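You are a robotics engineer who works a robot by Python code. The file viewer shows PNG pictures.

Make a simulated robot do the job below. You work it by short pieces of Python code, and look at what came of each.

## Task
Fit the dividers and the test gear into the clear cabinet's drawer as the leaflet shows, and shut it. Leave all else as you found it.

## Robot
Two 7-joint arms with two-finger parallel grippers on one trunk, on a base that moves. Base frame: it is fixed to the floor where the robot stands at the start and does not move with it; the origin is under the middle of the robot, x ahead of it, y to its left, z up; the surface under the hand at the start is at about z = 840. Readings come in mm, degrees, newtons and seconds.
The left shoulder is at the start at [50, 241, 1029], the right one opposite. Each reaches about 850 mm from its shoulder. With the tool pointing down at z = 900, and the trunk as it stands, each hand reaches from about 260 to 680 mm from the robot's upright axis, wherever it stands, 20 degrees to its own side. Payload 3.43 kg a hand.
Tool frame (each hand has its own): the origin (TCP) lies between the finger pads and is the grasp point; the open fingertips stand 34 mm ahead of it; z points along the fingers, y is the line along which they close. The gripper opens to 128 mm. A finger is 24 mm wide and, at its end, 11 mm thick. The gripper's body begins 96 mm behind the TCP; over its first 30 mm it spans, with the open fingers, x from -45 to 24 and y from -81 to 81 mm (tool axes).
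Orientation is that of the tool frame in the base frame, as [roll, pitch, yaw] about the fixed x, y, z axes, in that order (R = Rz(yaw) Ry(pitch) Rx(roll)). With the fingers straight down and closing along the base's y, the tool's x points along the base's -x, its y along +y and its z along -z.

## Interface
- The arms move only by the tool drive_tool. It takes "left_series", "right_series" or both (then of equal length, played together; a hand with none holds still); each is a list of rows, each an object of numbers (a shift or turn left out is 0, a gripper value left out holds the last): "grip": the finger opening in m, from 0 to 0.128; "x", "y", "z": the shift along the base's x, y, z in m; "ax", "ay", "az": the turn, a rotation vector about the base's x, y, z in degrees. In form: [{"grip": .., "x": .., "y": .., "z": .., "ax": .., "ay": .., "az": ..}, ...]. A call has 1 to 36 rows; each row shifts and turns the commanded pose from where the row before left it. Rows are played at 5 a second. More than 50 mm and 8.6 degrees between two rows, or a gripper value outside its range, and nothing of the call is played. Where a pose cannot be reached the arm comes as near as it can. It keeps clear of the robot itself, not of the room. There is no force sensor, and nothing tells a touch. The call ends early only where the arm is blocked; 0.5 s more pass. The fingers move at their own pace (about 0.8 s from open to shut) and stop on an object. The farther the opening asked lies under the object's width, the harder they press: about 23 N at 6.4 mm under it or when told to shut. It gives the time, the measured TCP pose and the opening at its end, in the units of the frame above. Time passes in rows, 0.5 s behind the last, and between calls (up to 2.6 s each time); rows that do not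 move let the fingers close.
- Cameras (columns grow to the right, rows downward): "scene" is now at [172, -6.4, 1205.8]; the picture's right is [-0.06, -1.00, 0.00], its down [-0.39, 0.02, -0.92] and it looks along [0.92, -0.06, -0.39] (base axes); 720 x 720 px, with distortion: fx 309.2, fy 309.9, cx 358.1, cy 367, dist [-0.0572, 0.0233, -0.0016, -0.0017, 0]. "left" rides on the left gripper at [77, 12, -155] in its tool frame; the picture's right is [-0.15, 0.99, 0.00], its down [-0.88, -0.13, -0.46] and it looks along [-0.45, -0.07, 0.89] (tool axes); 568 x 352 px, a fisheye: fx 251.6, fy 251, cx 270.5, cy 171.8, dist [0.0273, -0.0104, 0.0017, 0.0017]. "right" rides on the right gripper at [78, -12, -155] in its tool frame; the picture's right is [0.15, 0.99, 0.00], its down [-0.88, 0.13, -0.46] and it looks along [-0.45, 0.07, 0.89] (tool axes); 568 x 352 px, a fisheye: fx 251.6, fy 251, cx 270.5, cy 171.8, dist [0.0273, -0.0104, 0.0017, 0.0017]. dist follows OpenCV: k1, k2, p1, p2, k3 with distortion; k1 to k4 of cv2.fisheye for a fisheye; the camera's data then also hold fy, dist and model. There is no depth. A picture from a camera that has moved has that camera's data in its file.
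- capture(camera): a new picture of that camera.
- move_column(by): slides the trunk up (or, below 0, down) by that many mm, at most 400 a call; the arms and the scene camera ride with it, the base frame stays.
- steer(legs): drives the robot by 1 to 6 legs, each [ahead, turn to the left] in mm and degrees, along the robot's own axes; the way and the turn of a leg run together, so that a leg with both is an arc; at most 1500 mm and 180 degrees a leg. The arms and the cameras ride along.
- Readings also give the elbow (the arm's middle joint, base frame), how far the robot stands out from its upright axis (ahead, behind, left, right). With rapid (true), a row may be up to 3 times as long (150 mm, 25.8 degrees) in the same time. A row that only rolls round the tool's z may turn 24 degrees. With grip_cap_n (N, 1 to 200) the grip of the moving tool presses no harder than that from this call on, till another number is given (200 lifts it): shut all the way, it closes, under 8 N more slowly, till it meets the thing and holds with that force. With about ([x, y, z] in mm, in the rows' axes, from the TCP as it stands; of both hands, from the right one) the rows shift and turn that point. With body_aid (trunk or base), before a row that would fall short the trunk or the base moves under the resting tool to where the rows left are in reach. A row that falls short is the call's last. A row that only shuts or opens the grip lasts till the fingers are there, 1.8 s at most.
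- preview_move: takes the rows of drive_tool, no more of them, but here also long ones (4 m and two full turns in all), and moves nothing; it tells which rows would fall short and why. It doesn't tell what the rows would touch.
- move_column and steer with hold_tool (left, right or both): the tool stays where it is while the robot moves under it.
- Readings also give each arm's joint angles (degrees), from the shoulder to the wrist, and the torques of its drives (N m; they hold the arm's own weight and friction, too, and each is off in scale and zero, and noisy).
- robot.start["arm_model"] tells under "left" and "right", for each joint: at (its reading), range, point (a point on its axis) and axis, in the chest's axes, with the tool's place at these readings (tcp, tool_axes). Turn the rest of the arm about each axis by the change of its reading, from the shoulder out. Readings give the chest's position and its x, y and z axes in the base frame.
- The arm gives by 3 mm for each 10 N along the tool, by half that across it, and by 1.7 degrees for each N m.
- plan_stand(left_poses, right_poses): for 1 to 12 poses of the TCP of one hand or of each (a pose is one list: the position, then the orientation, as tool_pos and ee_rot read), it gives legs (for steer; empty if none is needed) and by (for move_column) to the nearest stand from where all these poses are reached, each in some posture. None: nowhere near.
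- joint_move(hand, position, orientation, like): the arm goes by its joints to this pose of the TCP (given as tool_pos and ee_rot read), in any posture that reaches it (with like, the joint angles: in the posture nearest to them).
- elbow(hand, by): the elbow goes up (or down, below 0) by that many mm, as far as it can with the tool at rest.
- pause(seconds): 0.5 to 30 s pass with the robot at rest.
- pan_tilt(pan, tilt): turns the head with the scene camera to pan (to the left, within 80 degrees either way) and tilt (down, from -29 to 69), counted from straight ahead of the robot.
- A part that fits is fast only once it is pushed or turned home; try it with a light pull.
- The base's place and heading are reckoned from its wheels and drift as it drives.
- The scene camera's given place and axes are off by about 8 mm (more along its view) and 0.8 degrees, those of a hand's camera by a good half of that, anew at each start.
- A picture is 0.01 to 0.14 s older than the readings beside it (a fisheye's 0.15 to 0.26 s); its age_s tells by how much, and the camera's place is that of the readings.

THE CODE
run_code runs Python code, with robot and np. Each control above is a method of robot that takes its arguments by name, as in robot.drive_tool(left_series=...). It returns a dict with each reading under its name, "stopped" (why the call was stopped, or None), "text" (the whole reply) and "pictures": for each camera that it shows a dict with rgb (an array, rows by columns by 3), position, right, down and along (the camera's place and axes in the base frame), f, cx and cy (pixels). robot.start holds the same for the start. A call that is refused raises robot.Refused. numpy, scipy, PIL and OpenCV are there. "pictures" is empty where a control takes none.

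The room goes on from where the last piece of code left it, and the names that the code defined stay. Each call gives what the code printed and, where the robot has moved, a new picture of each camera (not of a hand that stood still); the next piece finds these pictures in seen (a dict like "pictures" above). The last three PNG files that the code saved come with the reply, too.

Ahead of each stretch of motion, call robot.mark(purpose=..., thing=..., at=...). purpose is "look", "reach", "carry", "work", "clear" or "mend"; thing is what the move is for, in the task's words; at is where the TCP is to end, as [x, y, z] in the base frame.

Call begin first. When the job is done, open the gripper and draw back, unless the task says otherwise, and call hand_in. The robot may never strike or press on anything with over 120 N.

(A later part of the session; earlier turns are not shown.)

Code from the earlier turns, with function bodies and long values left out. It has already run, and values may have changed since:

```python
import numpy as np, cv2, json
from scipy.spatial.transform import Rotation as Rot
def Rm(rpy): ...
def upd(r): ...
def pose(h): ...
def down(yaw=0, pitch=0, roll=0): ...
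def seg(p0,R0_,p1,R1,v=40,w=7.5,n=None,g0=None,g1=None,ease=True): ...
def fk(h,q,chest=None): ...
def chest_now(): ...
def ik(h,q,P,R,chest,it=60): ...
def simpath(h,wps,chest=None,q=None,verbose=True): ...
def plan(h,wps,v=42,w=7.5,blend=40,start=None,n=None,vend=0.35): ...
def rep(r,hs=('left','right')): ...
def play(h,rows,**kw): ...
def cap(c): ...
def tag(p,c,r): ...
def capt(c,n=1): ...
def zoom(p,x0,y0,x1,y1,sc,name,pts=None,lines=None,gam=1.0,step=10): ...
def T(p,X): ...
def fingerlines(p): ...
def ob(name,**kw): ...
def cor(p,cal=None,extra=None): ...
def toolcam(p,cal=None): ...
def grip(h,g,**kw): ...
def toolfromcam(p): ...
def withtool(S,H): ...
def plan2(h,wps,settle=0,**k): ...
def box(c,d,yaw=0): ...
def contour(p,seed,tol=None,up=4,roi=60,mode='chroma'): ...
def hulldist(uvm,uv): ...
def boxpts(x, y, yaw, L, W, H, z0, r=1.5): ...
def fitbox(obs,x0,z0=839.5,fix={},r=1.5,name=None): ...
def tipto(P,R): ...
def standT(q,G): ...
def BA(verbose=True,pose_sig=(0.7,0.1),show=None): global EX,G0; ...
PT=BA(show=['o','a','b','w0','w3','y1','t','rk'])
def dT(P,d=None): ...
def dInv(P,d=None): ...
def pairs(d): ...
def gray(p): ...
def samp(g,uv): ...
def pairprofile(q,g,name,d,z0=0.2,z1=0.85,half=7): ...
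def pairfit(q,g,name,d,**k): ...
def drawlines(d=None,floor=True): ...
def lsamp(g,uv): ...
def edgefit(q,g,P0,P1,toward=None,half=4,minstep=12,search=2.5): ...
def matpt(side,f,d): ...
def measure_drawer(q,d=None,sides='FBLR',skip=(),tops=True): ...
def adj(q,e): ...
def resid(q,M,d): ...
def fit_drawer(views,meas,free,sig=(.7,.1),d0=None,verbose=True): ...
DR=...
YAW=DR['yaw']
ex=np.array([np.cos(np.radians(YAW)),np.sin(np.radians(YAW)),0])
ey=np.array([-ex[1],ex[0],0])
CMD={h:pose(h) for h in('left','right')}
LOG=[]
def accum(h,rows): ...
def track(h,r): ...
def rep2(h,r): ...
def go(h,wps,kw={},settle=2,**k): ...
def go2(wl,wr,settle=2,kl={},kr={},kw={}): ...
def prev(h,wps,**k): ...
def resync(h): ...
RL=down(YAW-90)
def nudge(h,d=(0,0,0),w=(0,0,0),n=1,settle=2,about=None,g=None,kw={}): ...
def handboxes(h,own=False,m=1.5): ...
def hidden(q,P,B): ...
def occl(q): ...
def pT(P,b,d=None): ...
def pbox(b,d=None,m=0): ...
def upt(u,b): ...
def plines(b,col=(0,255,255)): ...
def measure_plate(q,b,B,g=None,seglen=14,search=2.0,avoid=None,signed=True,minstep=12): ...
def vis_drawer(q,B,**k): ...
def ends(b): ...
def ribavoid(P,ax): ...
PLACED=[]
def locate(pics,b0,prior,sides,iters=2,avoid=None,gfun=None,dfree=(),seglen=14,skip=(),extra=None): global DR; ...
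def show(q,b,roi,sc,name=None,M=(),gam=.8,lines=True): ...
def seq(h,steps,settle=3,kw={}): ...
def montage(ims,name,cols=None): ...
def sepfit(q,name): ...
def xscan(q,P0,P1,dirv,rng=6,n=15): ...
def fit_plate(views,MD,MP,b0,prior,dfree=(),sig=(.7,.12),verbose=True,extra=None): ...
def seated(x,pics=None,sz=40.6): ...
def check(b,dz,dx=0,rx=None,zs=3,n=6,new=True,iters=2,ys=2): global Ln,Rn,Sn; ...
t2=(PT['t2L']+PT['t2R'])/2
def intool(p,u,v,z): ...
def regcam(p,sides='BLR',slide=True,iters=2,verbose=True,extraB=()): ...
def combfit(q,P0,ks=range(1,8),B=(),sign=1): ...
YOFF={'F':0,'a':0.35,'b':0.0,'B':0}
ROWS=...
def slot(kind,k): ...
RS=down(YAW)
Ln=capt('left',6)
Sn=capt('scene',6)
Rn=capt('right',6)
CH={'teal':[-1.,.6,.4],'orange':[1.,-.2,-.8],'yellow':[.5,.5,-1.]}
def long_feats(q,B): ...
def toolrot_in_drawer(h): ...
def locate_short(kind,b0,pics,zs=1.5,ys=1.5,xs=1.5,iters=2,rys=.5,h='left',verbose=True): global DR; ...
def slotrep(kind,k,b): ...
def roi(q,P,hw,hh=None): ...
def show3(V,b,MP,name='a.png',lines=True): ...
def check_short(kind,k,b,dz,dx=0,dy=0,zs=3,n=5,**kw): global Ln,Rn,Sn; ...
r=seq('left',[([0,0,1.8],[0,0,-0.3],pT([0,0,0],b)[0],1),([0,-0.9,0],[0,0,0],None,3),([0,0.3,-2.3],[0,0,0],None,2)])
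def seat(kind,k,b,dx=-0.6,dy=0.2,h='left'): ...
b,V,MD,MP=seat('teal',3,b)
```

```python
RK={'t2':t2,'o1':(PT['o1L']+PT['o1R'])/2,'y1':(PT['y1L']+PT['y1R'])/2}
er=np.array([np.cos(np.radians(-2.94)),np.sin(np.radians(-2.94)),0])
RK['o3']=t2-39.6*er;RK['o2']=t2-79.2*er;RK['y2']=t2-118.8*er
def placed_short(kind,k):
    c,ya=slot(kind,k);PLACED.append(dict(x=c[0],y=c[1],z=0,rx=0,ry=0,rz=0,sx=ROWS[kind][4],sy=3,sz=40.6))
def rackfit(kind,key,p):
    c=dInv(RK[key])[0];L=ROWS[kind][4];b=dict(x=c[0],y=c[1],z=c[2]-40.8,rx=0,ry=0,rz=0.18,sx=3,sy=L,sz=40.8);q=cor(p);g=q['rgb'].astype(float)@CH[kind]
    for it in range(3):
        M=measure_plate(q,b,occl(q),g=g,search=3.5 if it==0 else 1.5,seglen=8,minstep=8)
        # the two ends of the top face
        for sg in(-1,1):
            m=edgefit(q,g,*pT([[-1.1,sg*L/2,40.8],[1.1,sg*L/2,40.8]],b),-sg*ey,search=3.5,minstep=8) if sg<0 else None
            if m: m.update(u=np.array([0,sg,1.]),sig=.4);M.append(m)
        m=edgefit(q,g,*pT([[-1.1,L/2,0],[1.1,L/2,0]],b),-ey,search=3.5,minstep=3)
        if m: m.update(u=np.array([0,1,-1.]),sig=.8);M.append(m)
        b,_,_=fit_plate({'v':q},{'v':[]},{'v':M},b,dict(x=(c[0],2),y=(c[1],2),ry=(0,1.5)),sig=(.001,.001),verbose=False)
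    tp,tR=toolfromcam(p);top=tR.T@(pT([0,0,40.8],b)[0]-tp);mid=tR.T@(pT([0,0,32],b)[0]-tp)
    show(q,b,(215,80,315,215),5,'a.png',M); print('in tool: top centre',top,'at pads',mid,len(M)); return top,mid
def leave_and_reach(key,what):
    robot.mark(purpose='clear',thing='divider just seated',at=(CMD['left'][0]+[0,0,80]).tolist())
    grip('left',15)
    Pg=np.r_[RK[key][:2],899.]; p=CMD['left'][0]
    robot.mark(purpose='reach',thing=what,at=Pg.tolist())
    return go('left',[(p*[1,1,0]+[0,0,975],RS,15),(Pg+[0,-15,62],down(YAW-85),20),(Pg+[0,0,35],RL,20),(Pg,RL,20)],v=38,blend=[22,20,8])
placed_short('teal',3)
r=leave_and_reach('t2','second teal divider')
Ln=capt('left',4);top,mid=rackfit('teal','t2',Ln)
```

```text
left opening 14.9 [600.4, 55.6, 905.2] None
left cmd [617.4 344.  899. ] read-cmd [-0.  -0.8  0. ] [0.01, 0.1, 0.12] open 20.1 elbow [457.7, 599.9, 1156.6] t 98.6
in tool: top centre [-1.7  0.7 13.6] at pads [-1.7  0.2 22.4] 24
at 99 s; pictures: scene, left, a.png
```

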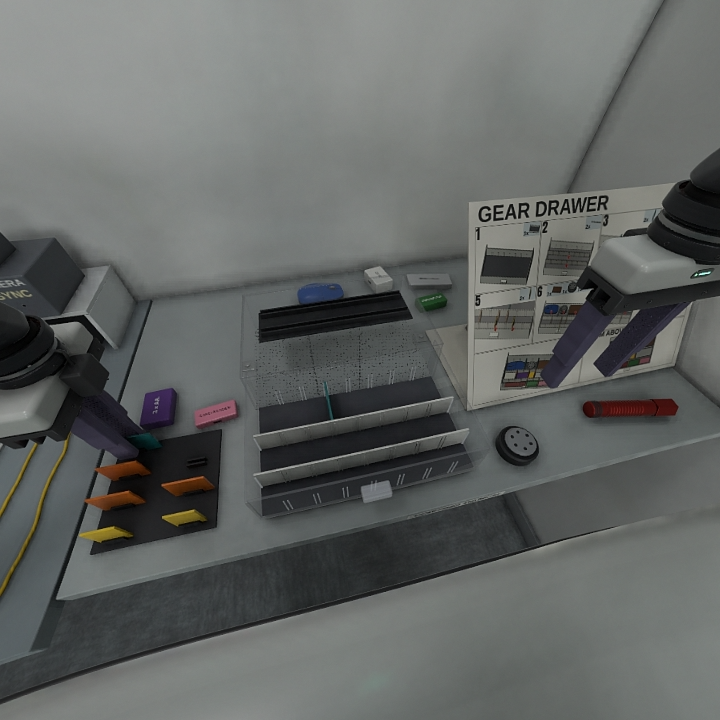

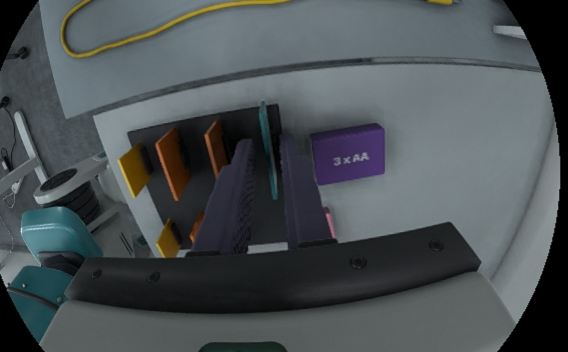

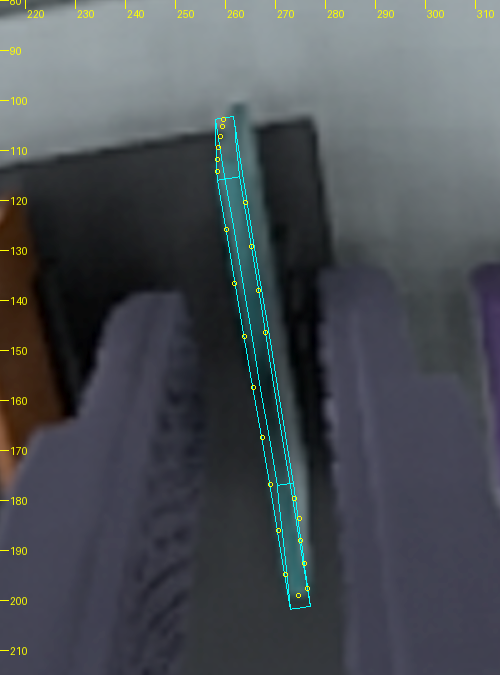

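```python
def carry_short(kind,k,what,zb=46,dx=0.,hand_z=57,pre=None,ry=0.):
    if pre is not None: nudge('left',pre,g=0,settle=0,kw=dict(grip_cap_n=200))
    else: grip('left',0,grip_cap_n=200)
    c,ya=slot(kind,k); R=RS
    Ph_=dT([c[0]+dx,c[1],zb+hand_z])[0]
    if ry:
        Ry=Rot.from_rotvec(ey*ry,degrees=True);R=Ry*RS;Ph_=dT([c[0]+dx,c[1],zb])[0]+Ry.apply([0,0,hand_z])
    robot.mark(purpose='carry',thing=what,at=Ph_.tolist())
    p=CMD['left'][0]
    r=go('left',[(p+[0,0,22],RL),(p+[0,-10,88],down(YAW-80)),(Ph_*[1,1,0]-dx*ex*-1.0+[0,0,987],R),(Ph_,R)],v=34,blend=[8,30,10],settle=3)
    b=dict(x=c[0]+dx,y=c[1],z=zb,rx=0,ry=ry,rz=0,sx=ROWS[kind][4],sy=3,sz=40.8)
    return check_short(kind,k,b,0,zs=2,iters=3,n=6)
b,V,MD,MP=carry_short('teal',5,'second teal divider, to slot 5 of the back row',dx=-2,hand_z=56.5,pre=0.7*ex)
show3(V,b,MP,'b.png')
```

```text
left cmd [618.1 344.  899. ] read-cmd [ 0.3 -0.1 -1.8] [0.01, 0.1, 0.12] open 2.0 elbow [457.7, 599.9, 1156.6] t 99.2
left cmd [596.3 -15.7 952. ] read-cmd [-0.1 -1.6 -1.2] [-0.0, -0.0, 0.12] open 1.9 elbow [553.2, 278.4, 1226.5] t 103.1
x=45.56(0.42) y=-36.62(0.16) z=48.11(0.69) rx=-0.07(0.21) ry=-0.38(0.40) rz=0.11(0.19) sx=68.51(0.30) sy=2.96(0.18) sz=40.80(0.48) drawer x 552.00
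  S drawer 81 0.34 plate 11 0.23 out 0 [0.2, 0.06, 0.09, 0.02, -0.02, -0.09, -0.0]
  L drawer 68 0.72 plate 10 0.32 out 0 [0.01, 1.08, 1.45, 0.16, -0.11, -0.03, -0.13]
  R drawer 55 0.41 plate 12 0.41 out 0 [-0.16, -0.34, 0.39, 0.04, -0.04, -0.08, 0.07]
near end: gap -1.64 dy -0.26 z 47.9 | far end: gap 3.19 dy -0.28 z 48.3
at 103 s; pictures: scene, left, a.png, b.png
```

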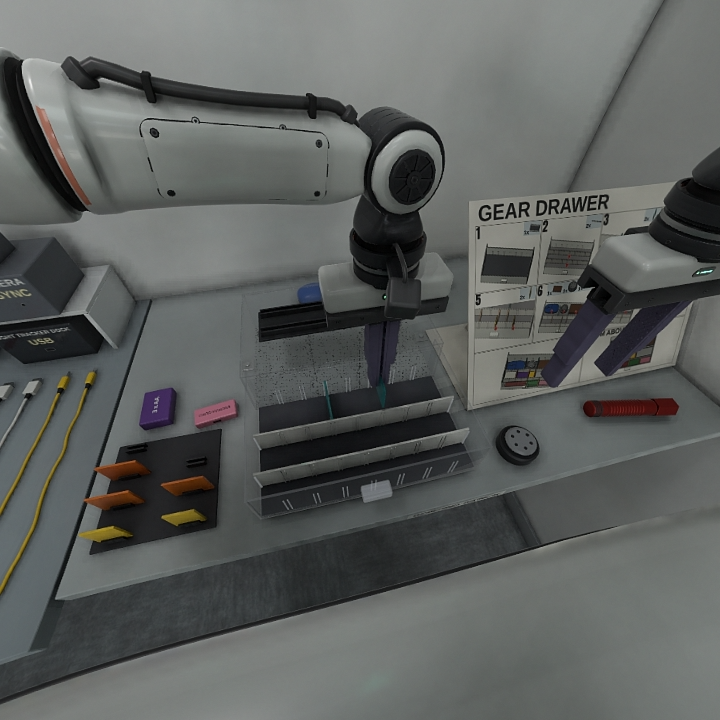

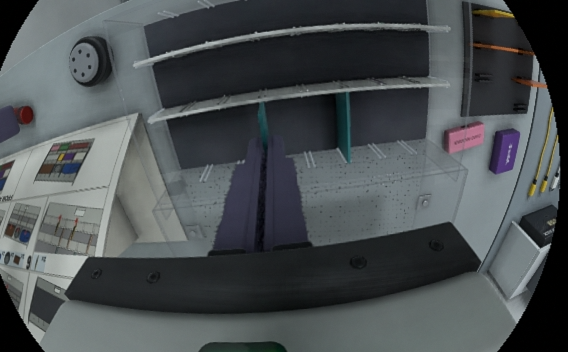

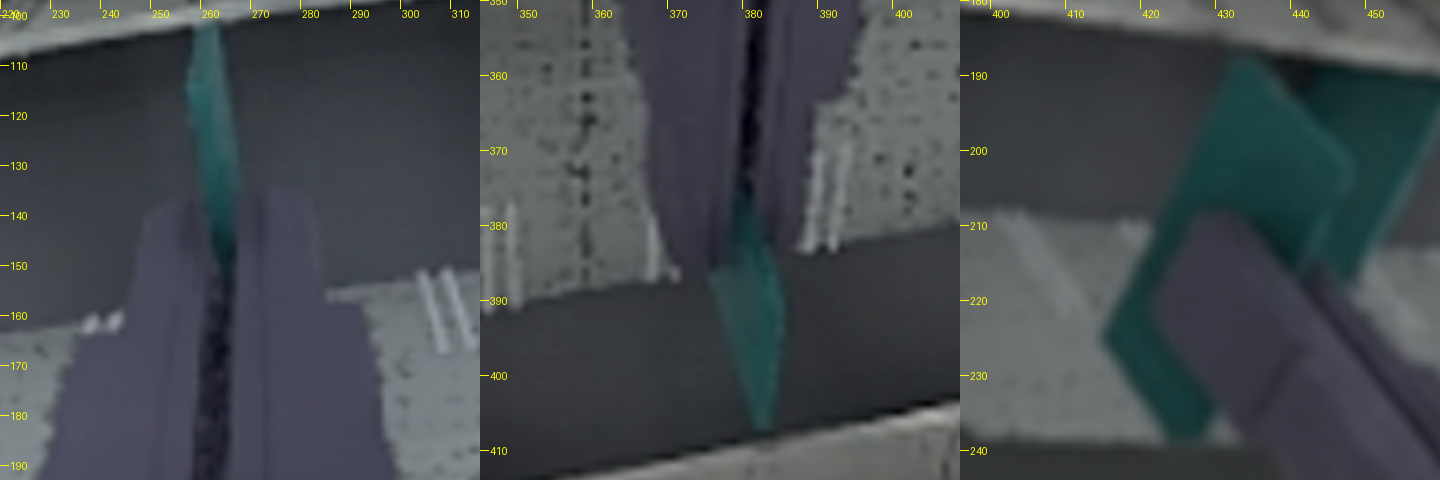

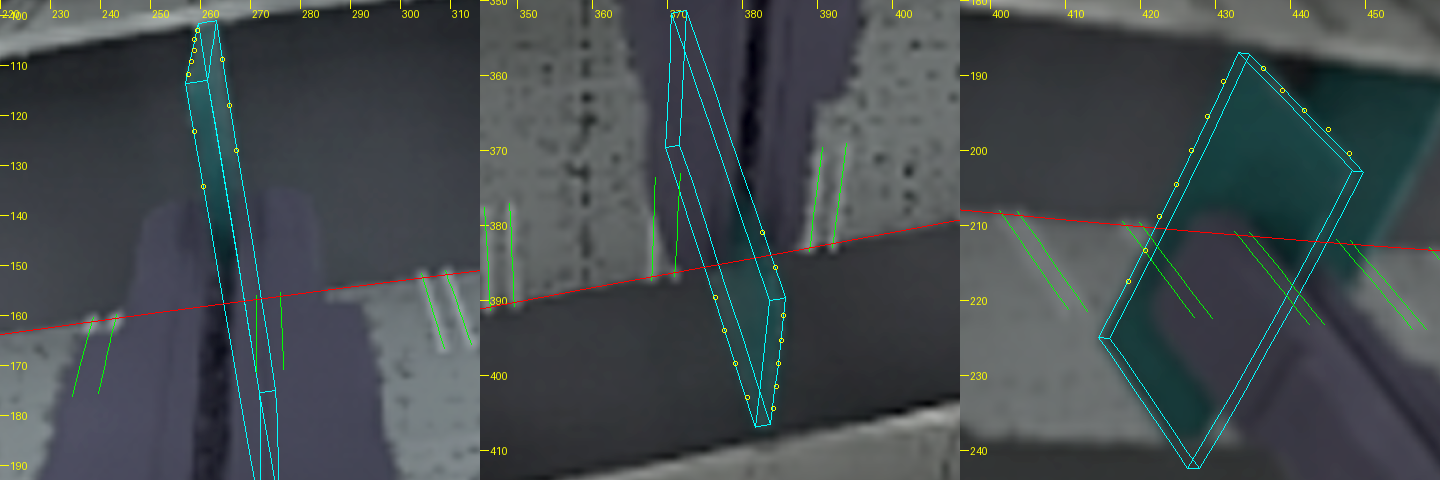

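```python
robot.mark(purpose='work',thing='second teal divider, into slot 5',at=(CMD['left'][0]+[2,0,-48]).tolist())
r=seq('left',[([2.4,0.05,-3],[0,0.2,-0.05],pT([0,0,0],b)[0],1),([0,0,-7],[0,0,0],None,2),([0,0,-6],[0,0,0],None,3)])
b['ry']=-.2
b,V,MD,MP=check_short('teal',5,b,-15,dx=2.4,iters=3)
```

```text
left cmd [598.9 -15.8 936. ] read-cmd [ 0.3 -0.7  1.4] [0.21, 0.19, -0.03] open 1.9 elbow [555.0, 276.9, 1213.4] t 105.0
x=47.94(0.43) y=-36.42(0.16) z=33.42(0.71) rx=0.24(0.21) ry=-0.19(0.42) rz=-0.12(0.19) sx=68.50(0.30) sy=2.91(0.18) sz=40.62(0.46) drawer x 552.39
  S drawer 82 0.31 plate 9 0.10 out 0 [0.38, -0.08, 0.07, 0.02, -0.05, -0.1, -0.03]
  L drawer 68 0.70 plate 9 0.26 out 0 [-0.31, 0.4, 0.82, 0.07, 0.05, -0.03, -0.19]
  R drawer 53 0.42 plate 12 0.26 out 0 [-0.07, -0.44, 0.43, 0.02, -0.07, -0.08, -0.05]
near end: gap 0.74 dy 0.07 z 33.3 | far end: gap 0.81 dy -0.22 z 33.5
at 105 s; pictures: scene, left, a.png
```

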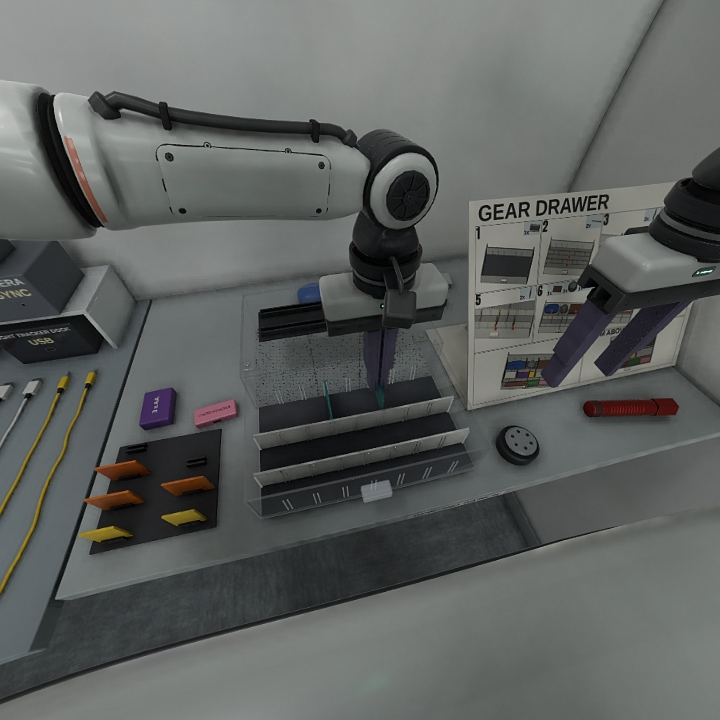

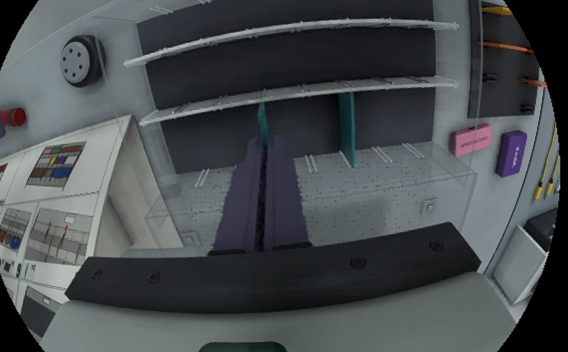

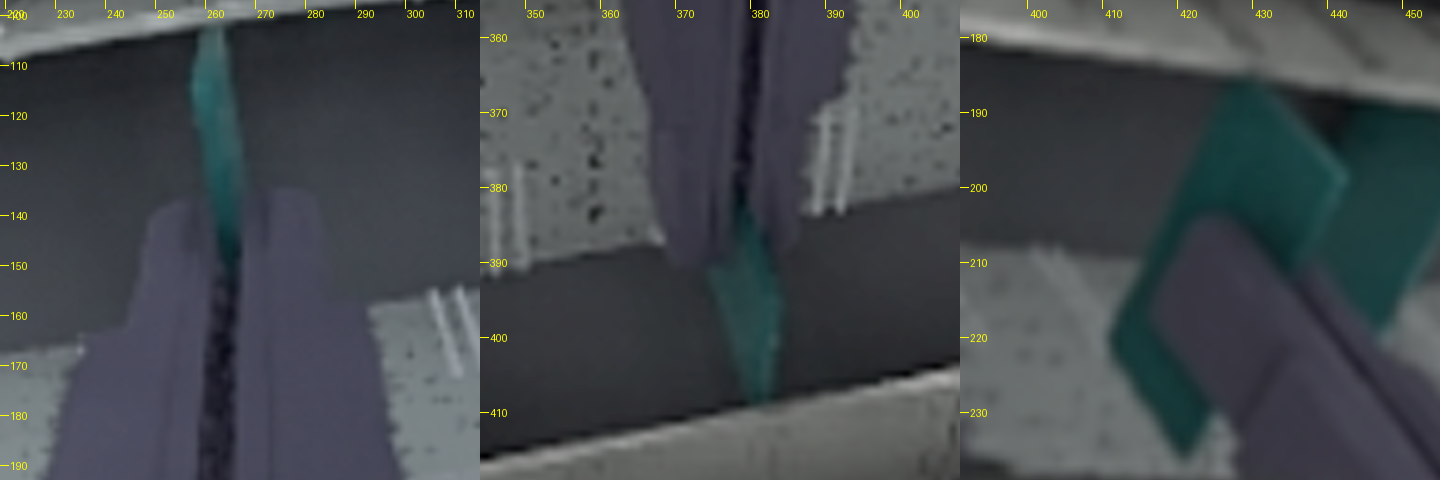

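```python
r=seq('left',[([-0.2,0,-3],[0,0,0],None,2)],settle=1)
e,w=LOG[-1][1:]
if e[2]<2.2:
    b['z']=30.4; b,V,MD,MP=seat('teal',5,b,dy=0)
else:
    b,V,MD,MP=check_short('teal',5,b,0)
```

```text
left cmd [598.7 -15.8 933. ] read-cmd [ 0.4 -1.1  0.2] [0.21, 0.19, 0.07] open 1.9 elbow [555.7, 278.4, 1215.1] t 105.8
left cmd [598.1 -15.8 900.1] read-cmd [ 0.2 -1.2  3. ] [-0.01, -0.1, 0.07] open 1.9 elbow [559.8, 272.9, 1201.1] t 107.2
x=46.74(0.53) y=-36.58(0.17) z=-0.09(0.85) rx=0.04(0.23) ry=-0.23(0.47) rz=0.10(0.19) sx=68.41(0.30) sy=2.96(0.18) sz=40.80(0.47) drawer x 552.35
  S drawer 79 0.33 plate 2 0.27 out 0 [0.34, 0.0, 0.09, 0.01, -0.03, -0.07, 0.11]
  L drawer 66 0.84 plate 4 0.14 out 0 [-0.14, -1.17, 1.61, -0.02, 0.06, -0.11, -0.07]
  R drawer 54 0.34 plate 7 0.61 out 0 [-0.28, -0.31, 0.46, 0.05, -0.07, -0.09, -0.28]
near end: gap -0.41 dy -0.22 z -0.2 | far end: gap 2.05 dy -0.25 z 0.1
at 107 s; pictures: scene, left, a.png
```

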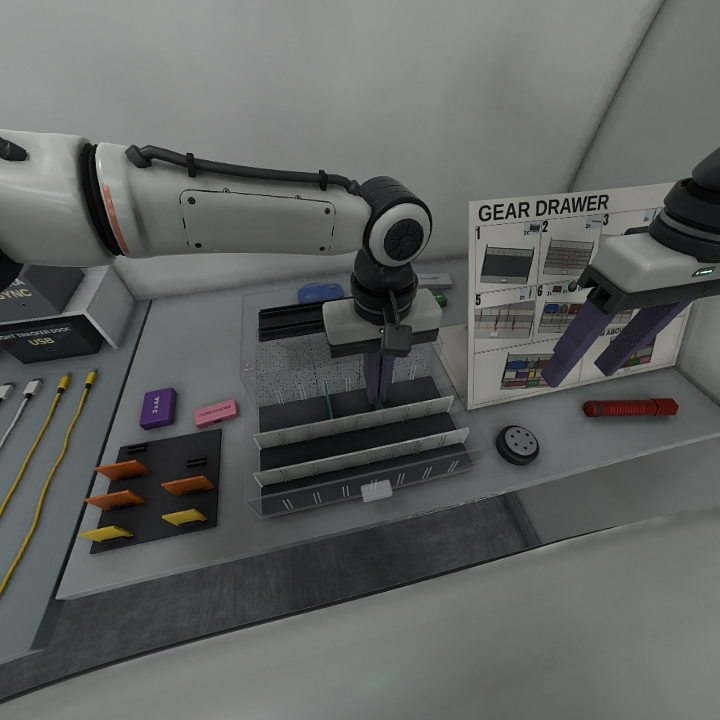

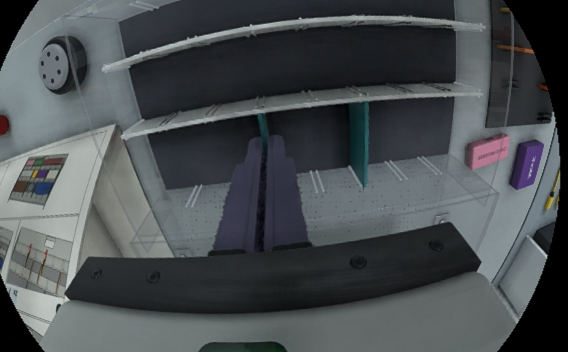

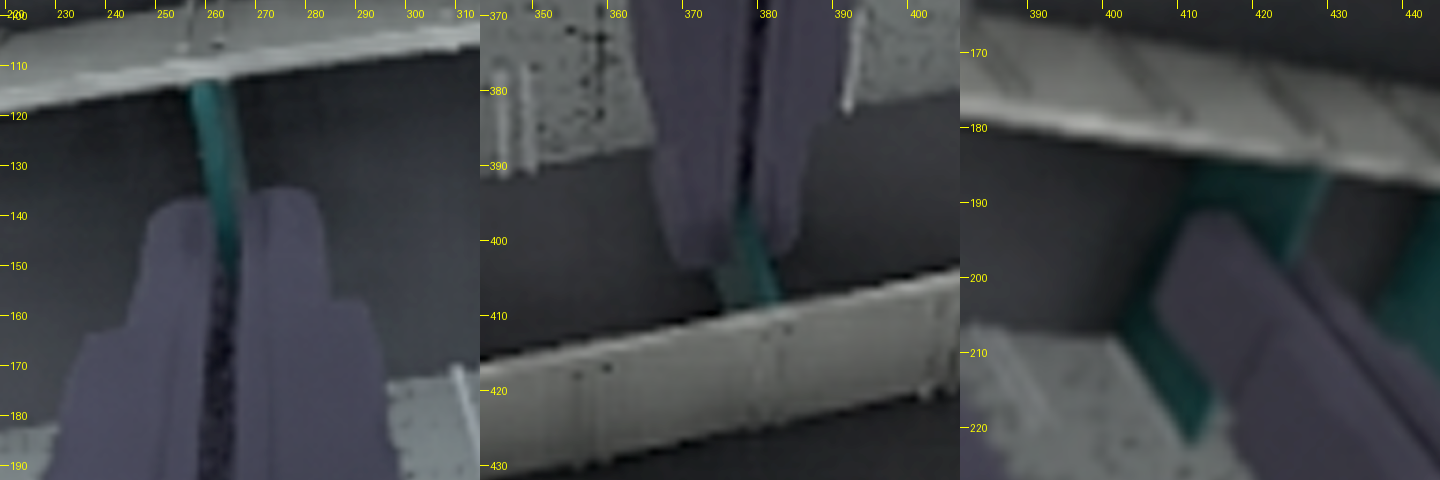

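```python
placed_short('teal',5)
r=leave_and_reach('o3','first orange divider')
Ln=capt('left',4);top,mid=rackfit('orange','o3',Ln)
zoom(Ln,215,80,315,215,7,'b.png',gam=.8)
```

```text
left opening 15.1 [598.8, -16.9, 900.8] None
left cmd [577.9 346.1 899. ] read-cmd [-1.  -1.9 -0.2] [0.01, 0.1, 0.22] open 19.8 elbow [434.6, 608.4, 1155.3] t 111.9
in tool: top centre [ 0.   1.2 15.4] at pads [ 0.   0.7 24.2] 22
at 112 s; pictures: scene, left, a.png, b.png
```

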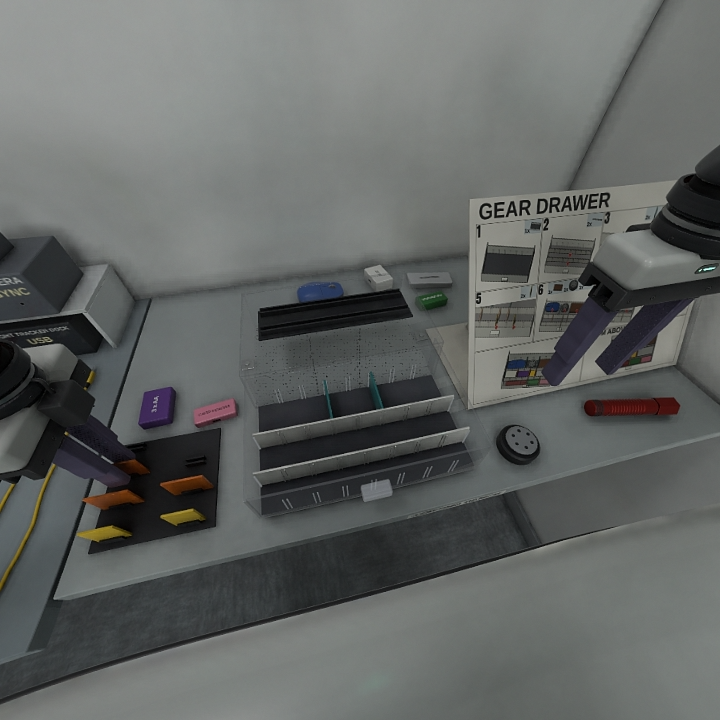

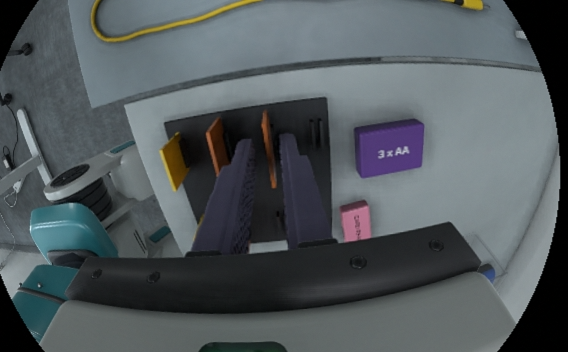

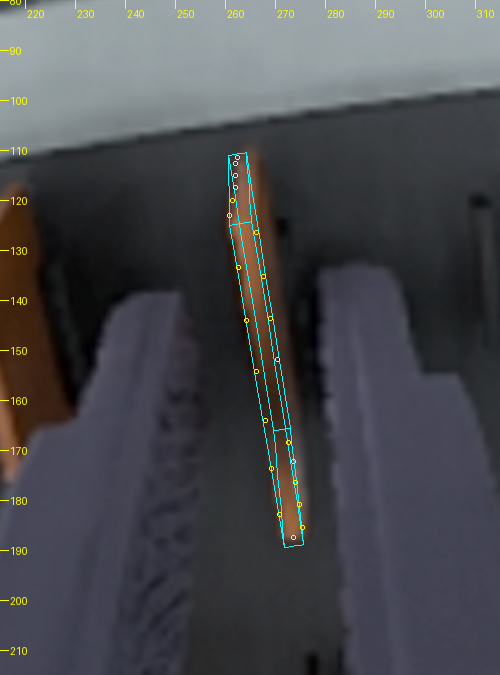

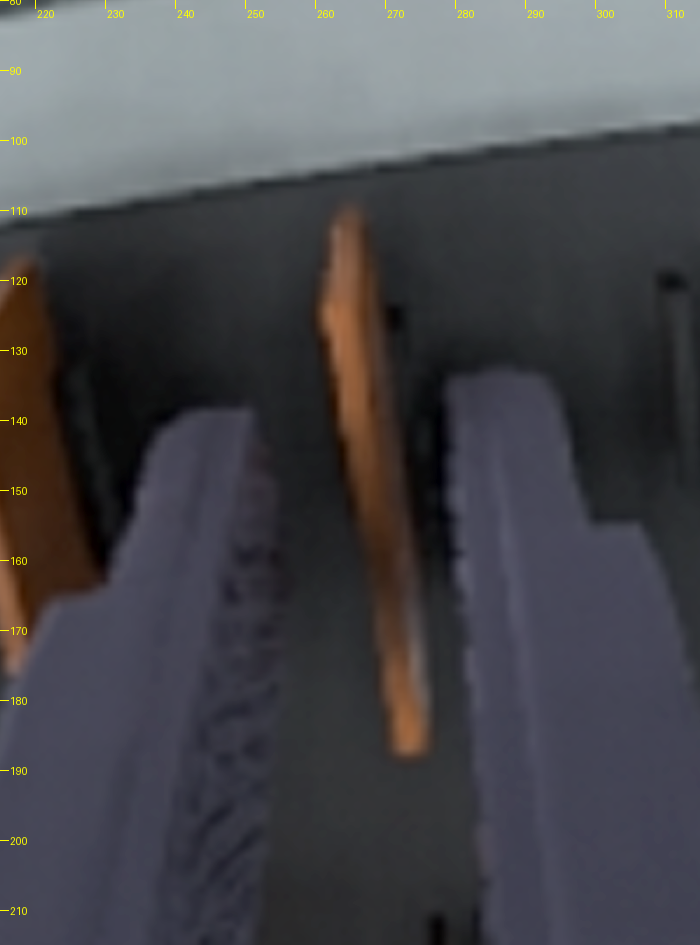

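```python
b,V,MD,MP=carry_short('orange',5,'first orange divider, to slot 5 of the middle row',zb=46,dx=-1.2,hand_z=55.5,pre=1.1*ex,ry=4)
show3(V,b,MP,'b.png')
B=occl(V['L']);print(combfit(V['L'],(DR['xb']-2.8,0),B=B));print(combfit(V['L'],(DR['xa']-2.8,0),B=B))
```

```text
left cmd [579. 346. 899.] read-cmd [-1.8 -1.6  0.6] [0.0, 0.0, 0.22] open 2.1 elbow [436.6, 608.9, 1155.9] t 112.6
left cmd [537.1 -12.3 950.8] read-cmd [-3.1  0.3  1.4] [-0.19, 0.21, -0.06] open 2.1 elbow [549.7, 283.3, 1238.9] t 116.5
x=-20.13(0.31) y=-35.81(0.20) z=46.78(0.69) rx=-0.15(0.21) ry=3.89(0.40) rz=-0.05(0.20) sx=51.44(0.26) sy=2.93(0.18) sz=40.64(0.42) drawer x 552.85
  S drawer 71 0.35 plate 8 0.19 out 0 [0.6, -0.12, -0.13, 0.03, -0.06, -0.08, -0.03]
  L drawer 46 0.51 plate 8 0.26 out 0 [-0.91, -0.15, 0.98, 0.11, -0.06, -0.08, -0.13]
  R drawer 41 0.38 plate 16 0.47 out 0 [0.29, -0.25, 0.33, 0.01, -0.08, -0.07, 0.01]
near end: gap -3.90 dy 0.14 z 48.5 | far end: gap 4.42 dy 0.59 z 45.0
[(1.0, 0.05, 16.5, 0.85), (2.0, 0.4, 11.7, 0.69), (3.0, -0.15, 15.2, 0.86), (7.0, -1.4, 14.4, 0.93)]
[(1.0, 1.75, 13.7, 0.85), (2.0, 1.2, 15.2, 0.82), (3.0, 0.75, 35.4, 0.94), (4.0, 0.8, 20.7, 0.75), (5.0, 0.25, 28.9, 0.92), (6.0, -0.4, 32.2, 0.96), (7.0, -0.7, 22.5, 0.9)]
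at 117 s; pictures: scene, left, a.png, b.png
```

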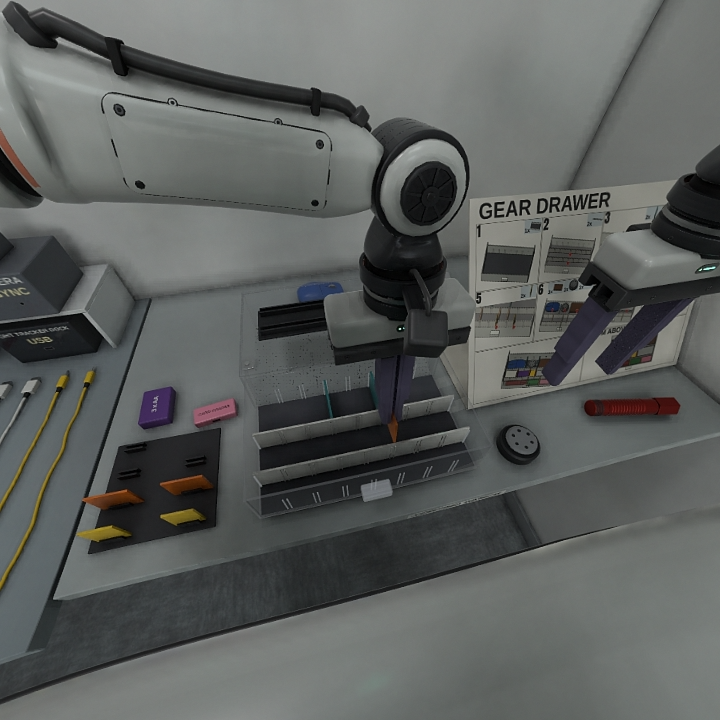

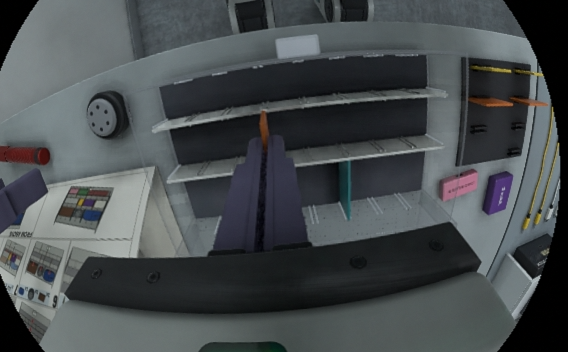

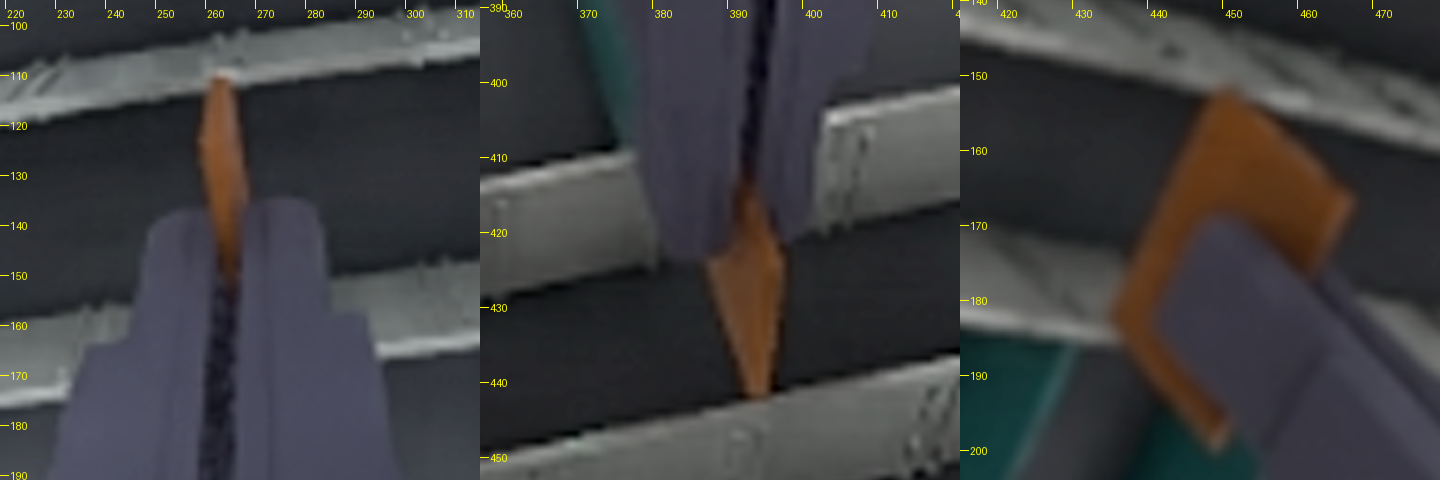

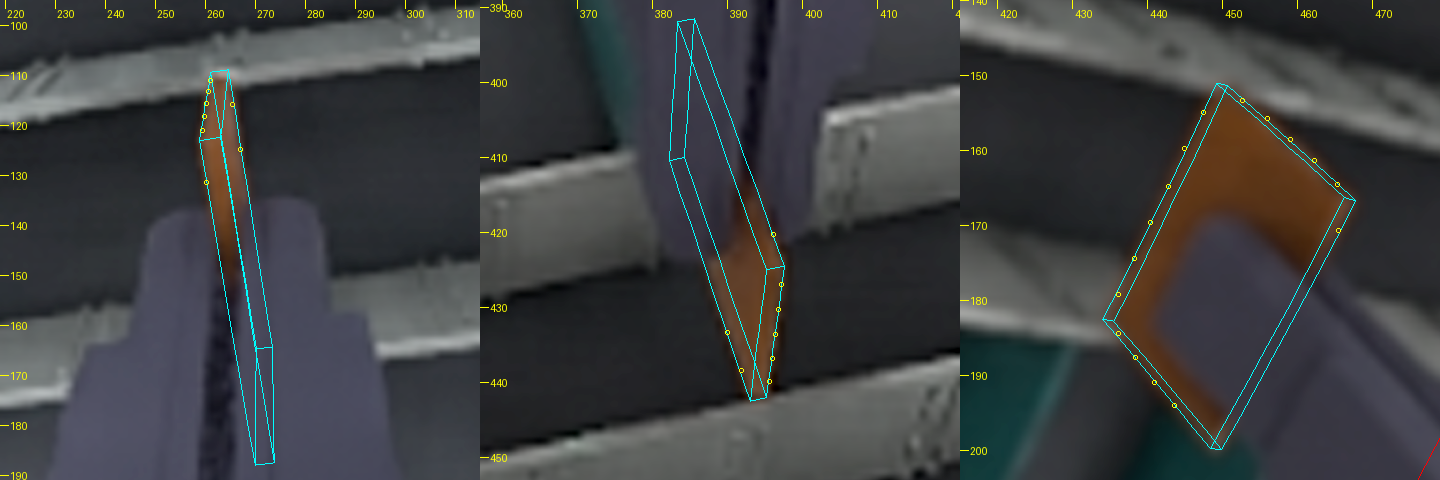

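```python
def tuck(kind,k,b,low='far',push=0.4,zin=38.5,dyt=-0.1):
    n0,n1,x0,x1,L=ROWS[kind];e=ends(b);c,ya=slot(kind,k);i=0 if low=='far' else 1;sg=1 if low=='far' else -1
    gap=(x1-e[0,0]) if low=='far' else (e[1,0]-x0); dz=zin-e[i,2]
    piv=pT([sg*L/2,0,0],b)[0]; dy=(4-k)*DR['pitch']+YOFF[n1 if low=='far' else n0]+dyt-e[i,1]
    return seq('left',[([sg*(gap-1.1),dy,dz/2],[0,0,ya-b['rz']],piv,1),([0,0,dz/2],[0,0,0],None,1),([sg*(1.1+push),0,0],[0,0,0],None,1),([-sg*push,0,-1.2],[0,-b['ry'],0],None,3)])
robot.mark(purpose='work',thing='first orange divider, into slot 5',at=(CMD['left'][0]+[0,0,-46]).tolist())
r=tuck('orange',5,b)
c,ya=slot('orange',5);b.update(x=c[0],y=c[1],ry=0,z=37.3)
b,V,MD,MP=check_short('orange',5,b,0,iters=3,rys=1.5)
```

```text
left cmd [537.7 -12.9 941.7] read-cmd [-1.5 -0.5  1.2] [-0.22, 0.2, 0.03] open 2.1 elbow [545.9, 279.0, 1250.1] t 118.4
x=-14.75(0.37) y=-37.83(0.21) z=37.03(0.80) rx=-0.14(0.21) ry=-0.23(0.64) rz=-0.48(0.20) sx=51.47(0.27) sy=2.93(0.18) sz=40.54(0.44) drawer x 552.43
  S drawer 66 0.22 plate 4 0.36 out 0 [0.24, -0.2, -0.19, 0.03, -0.04, -0.07, -0.07]
  L drawer 51 0.36 plate 8 0.23 out 0 [-0.19, 1.29, 0.11, 0.14, -0.16, -0.1, -0.1]
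  R drawer 43 0.50 plate 15 0.38 out 0 [0.01, 0.02, -0.2, 0.0, -0.06, -0.07, -0.0]
near end: gap 1.41 dy -1.69 z 36.9 | far end: gap -1.05 dy -1.62 z 37.1
at 118 s; pictures: scene, left, a.png
```

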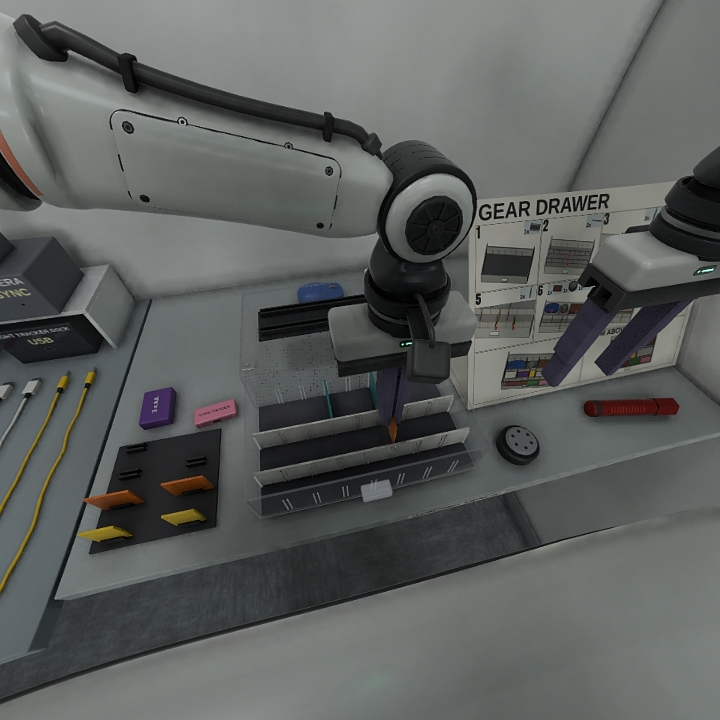

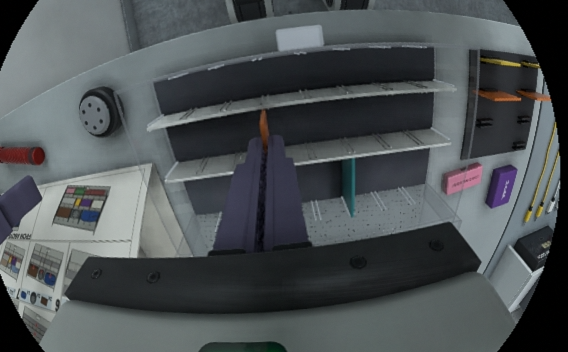

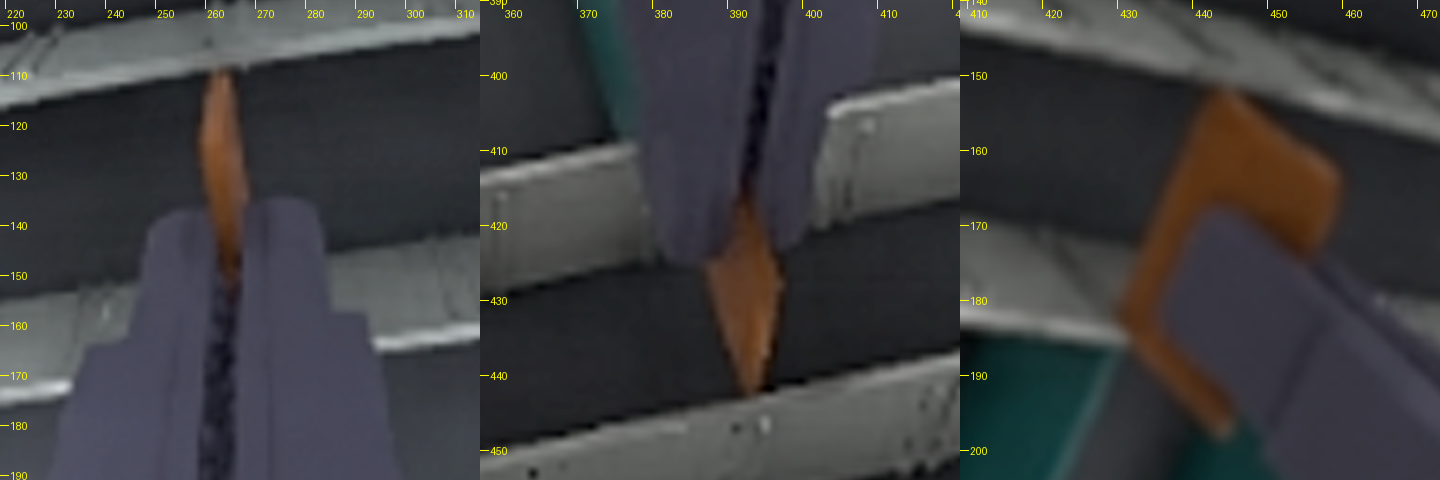

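```python
r=seq('left',[([-0.8,1.55,-0.3],[0,0,0],None,2),([0,0,-4.7],[0,0,0],None,3)])
b,V,MD,MP=check_short('orange',5,b,-4,dx=-.8,dy=1.5,iters=3)
```

```text
left cmd [537.  -11.3 936.7] read-cmd [ 0.2 -0.8  0. ] [-0.23, 0.1, 0.03] open 2.1 elbow [545.0, 282.0, 1245.3] t 120.1
x=-15.10(0.35) y=-36.07(0.25) z=31.06(0.83) rx=-0.18(0.22) ry=-0.25(0.42) rz=-0.49(0.20) sx=51.41(0.27) sy=2.94(0.18) sz=40.60(0.44) drawer x 552.20
  S drawer 64 0.34 plate 1 0.01 out 0 [0.13, -0.19, -0.06, 0.04, -0.03, -0.09, -0.0]
  L drawer 51 0.39 plate 7 0.21 out 0 [0.04, 0.35, 0.45, 0.06, -0.17, -0.07, -0.1]
  R drawer 43 0.57 plate 14 0.17 out 0 [-0.15, 0.07, -0.08, 0.03, -0.04, -0.08, -0.06]
near end: gap 1.09 dy 0.07 z 30.9 | far end: gap -0.66 dy 0.14 z 31.2
at 120 s; pictures: scene, left, a.png
```

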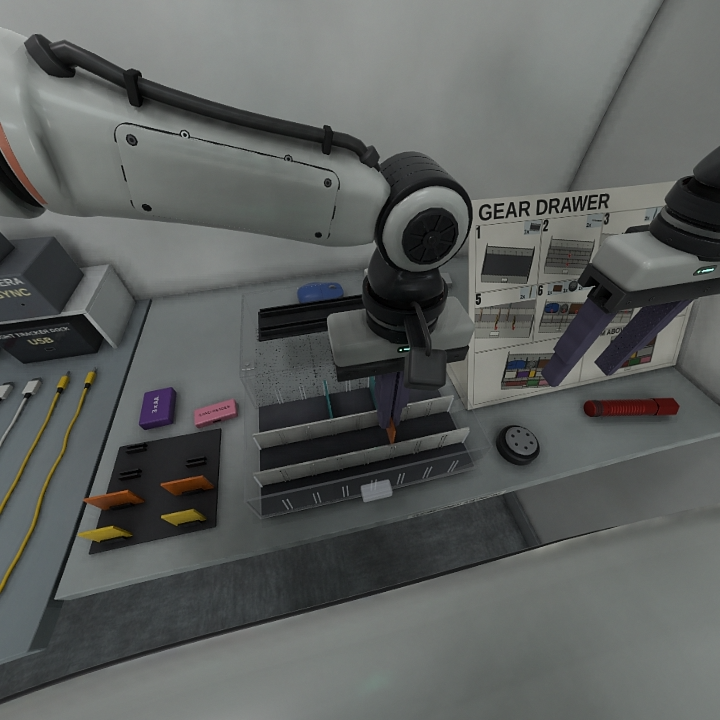

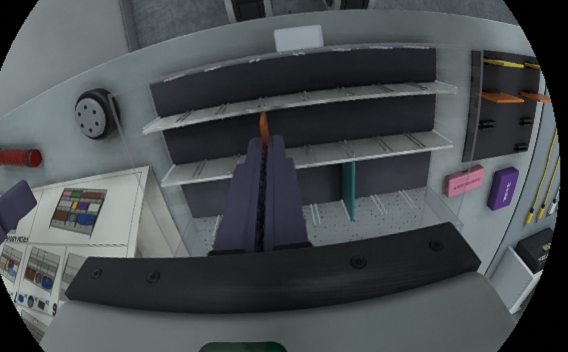

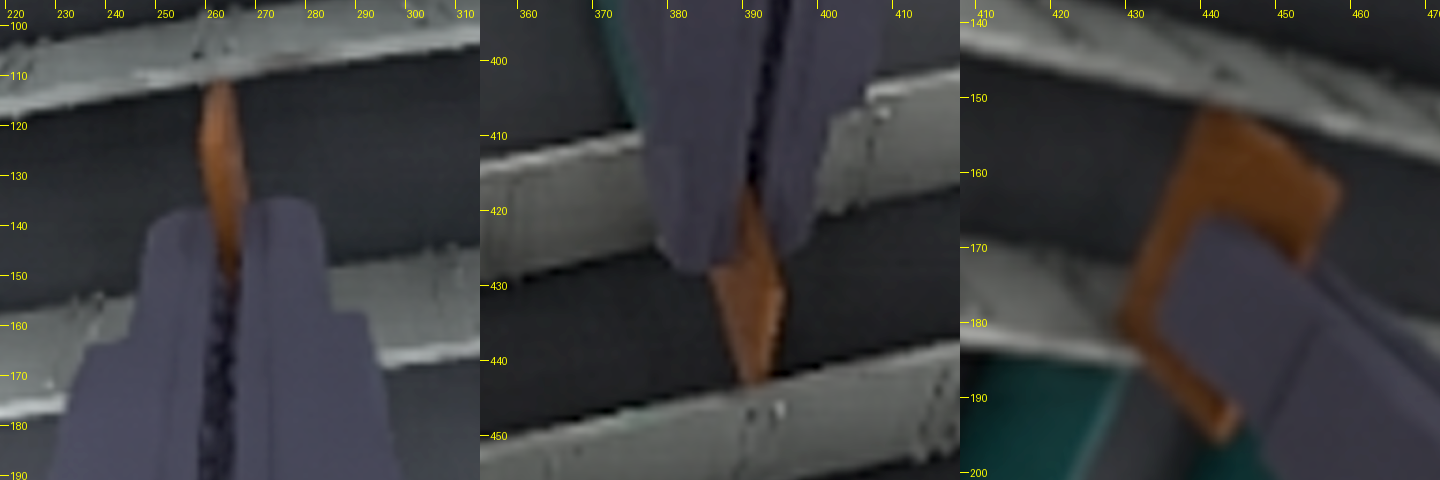

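```python
b,V,MD,MP=seat('orange',5,b,dx=-0.8,dy=0)
```

```text
left cmd [536.2 -11.2 903.1] read-cmd [-0.7 -2.   1.2] [-0.43, 0.01, -0.07] open 2.1 elbow [551.4, 276.5, 1231.5] t 121.6
x=-16.52(0.47) y=-36.19(0.32) z=-0.69(0.99) rx=-0.40(0.24) ry=-0.16(0.48) rz=-0.58(0.20) sx=51.36(0.30) sy=3.02(0.20) sz=40.92(0.47) drawer x 552.32
  S drawer 51 0.42 plate 0 0.00 out 0 [0.25, -0.12, 0.35, 0.02, -0.03, -0.08, 0.0]
  L drawer 47 0.34 plate 1 0.06 out 0 [-0.48, 0.51, 1.57, 0.11, 0.08, -0.07, 0.01]
  R drawer 41 0.38 plate 8 0.31 out 0 [0.27, 0.13, 0.08, 0.07, -0.06, -0.09, 0.06]
near end: gap -0.30 dy -0.01 z -0.8 | far end: gap 0.78 dy -0.03 z -0.6
at 122 s; pictures: scene, left, a.png
```

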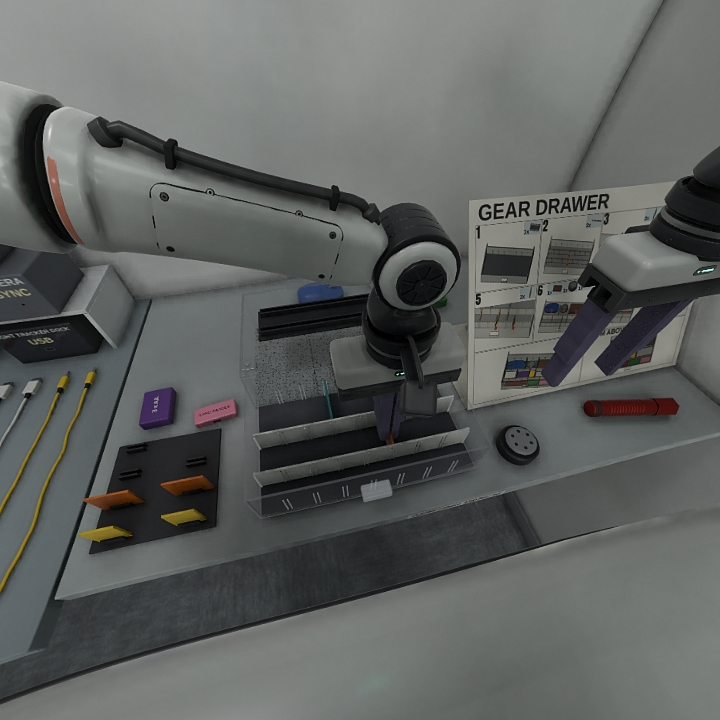

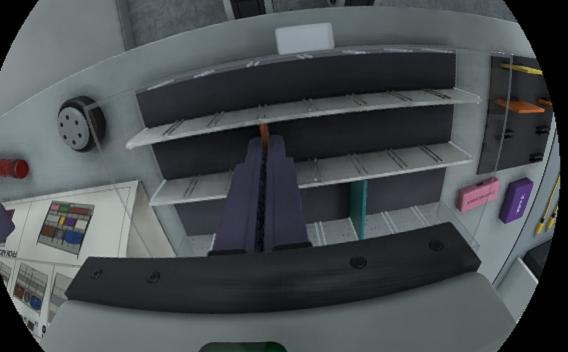

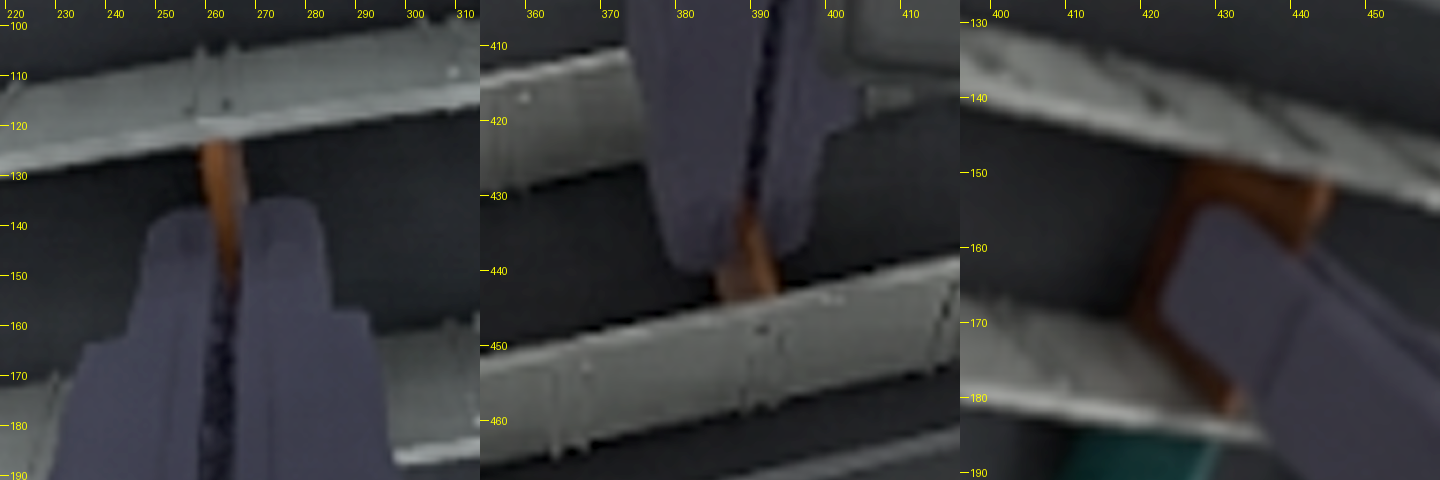

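```python
placed_short('orange',5)
RK['o2']=RK['o2']+[1.0,0.5,0]
r=leave_and_reach('o2','second orange divider')
RK['o2']=RK['o2']-[1.0,0.5,0]
Ln=capt('left',4);top,mid=rackfit('orange','o2',Ln)
```

```text
left opening 14.7 [535.0, -11.9, 904.1] None
left cmd [539.3 348.6 899. ] read-cmd [ 0.3 -0.2 -0.1] [-0.08, 0.3, 0.02] open 19.9 elbow [412.7, 620.8, 1158.7] t 126.3
in tool: top centre [ 0.  -0.4 14.2] at pads [ 0.  -0.4 23. ] 24
at 126 s; pictures: scene, left, a.png
```

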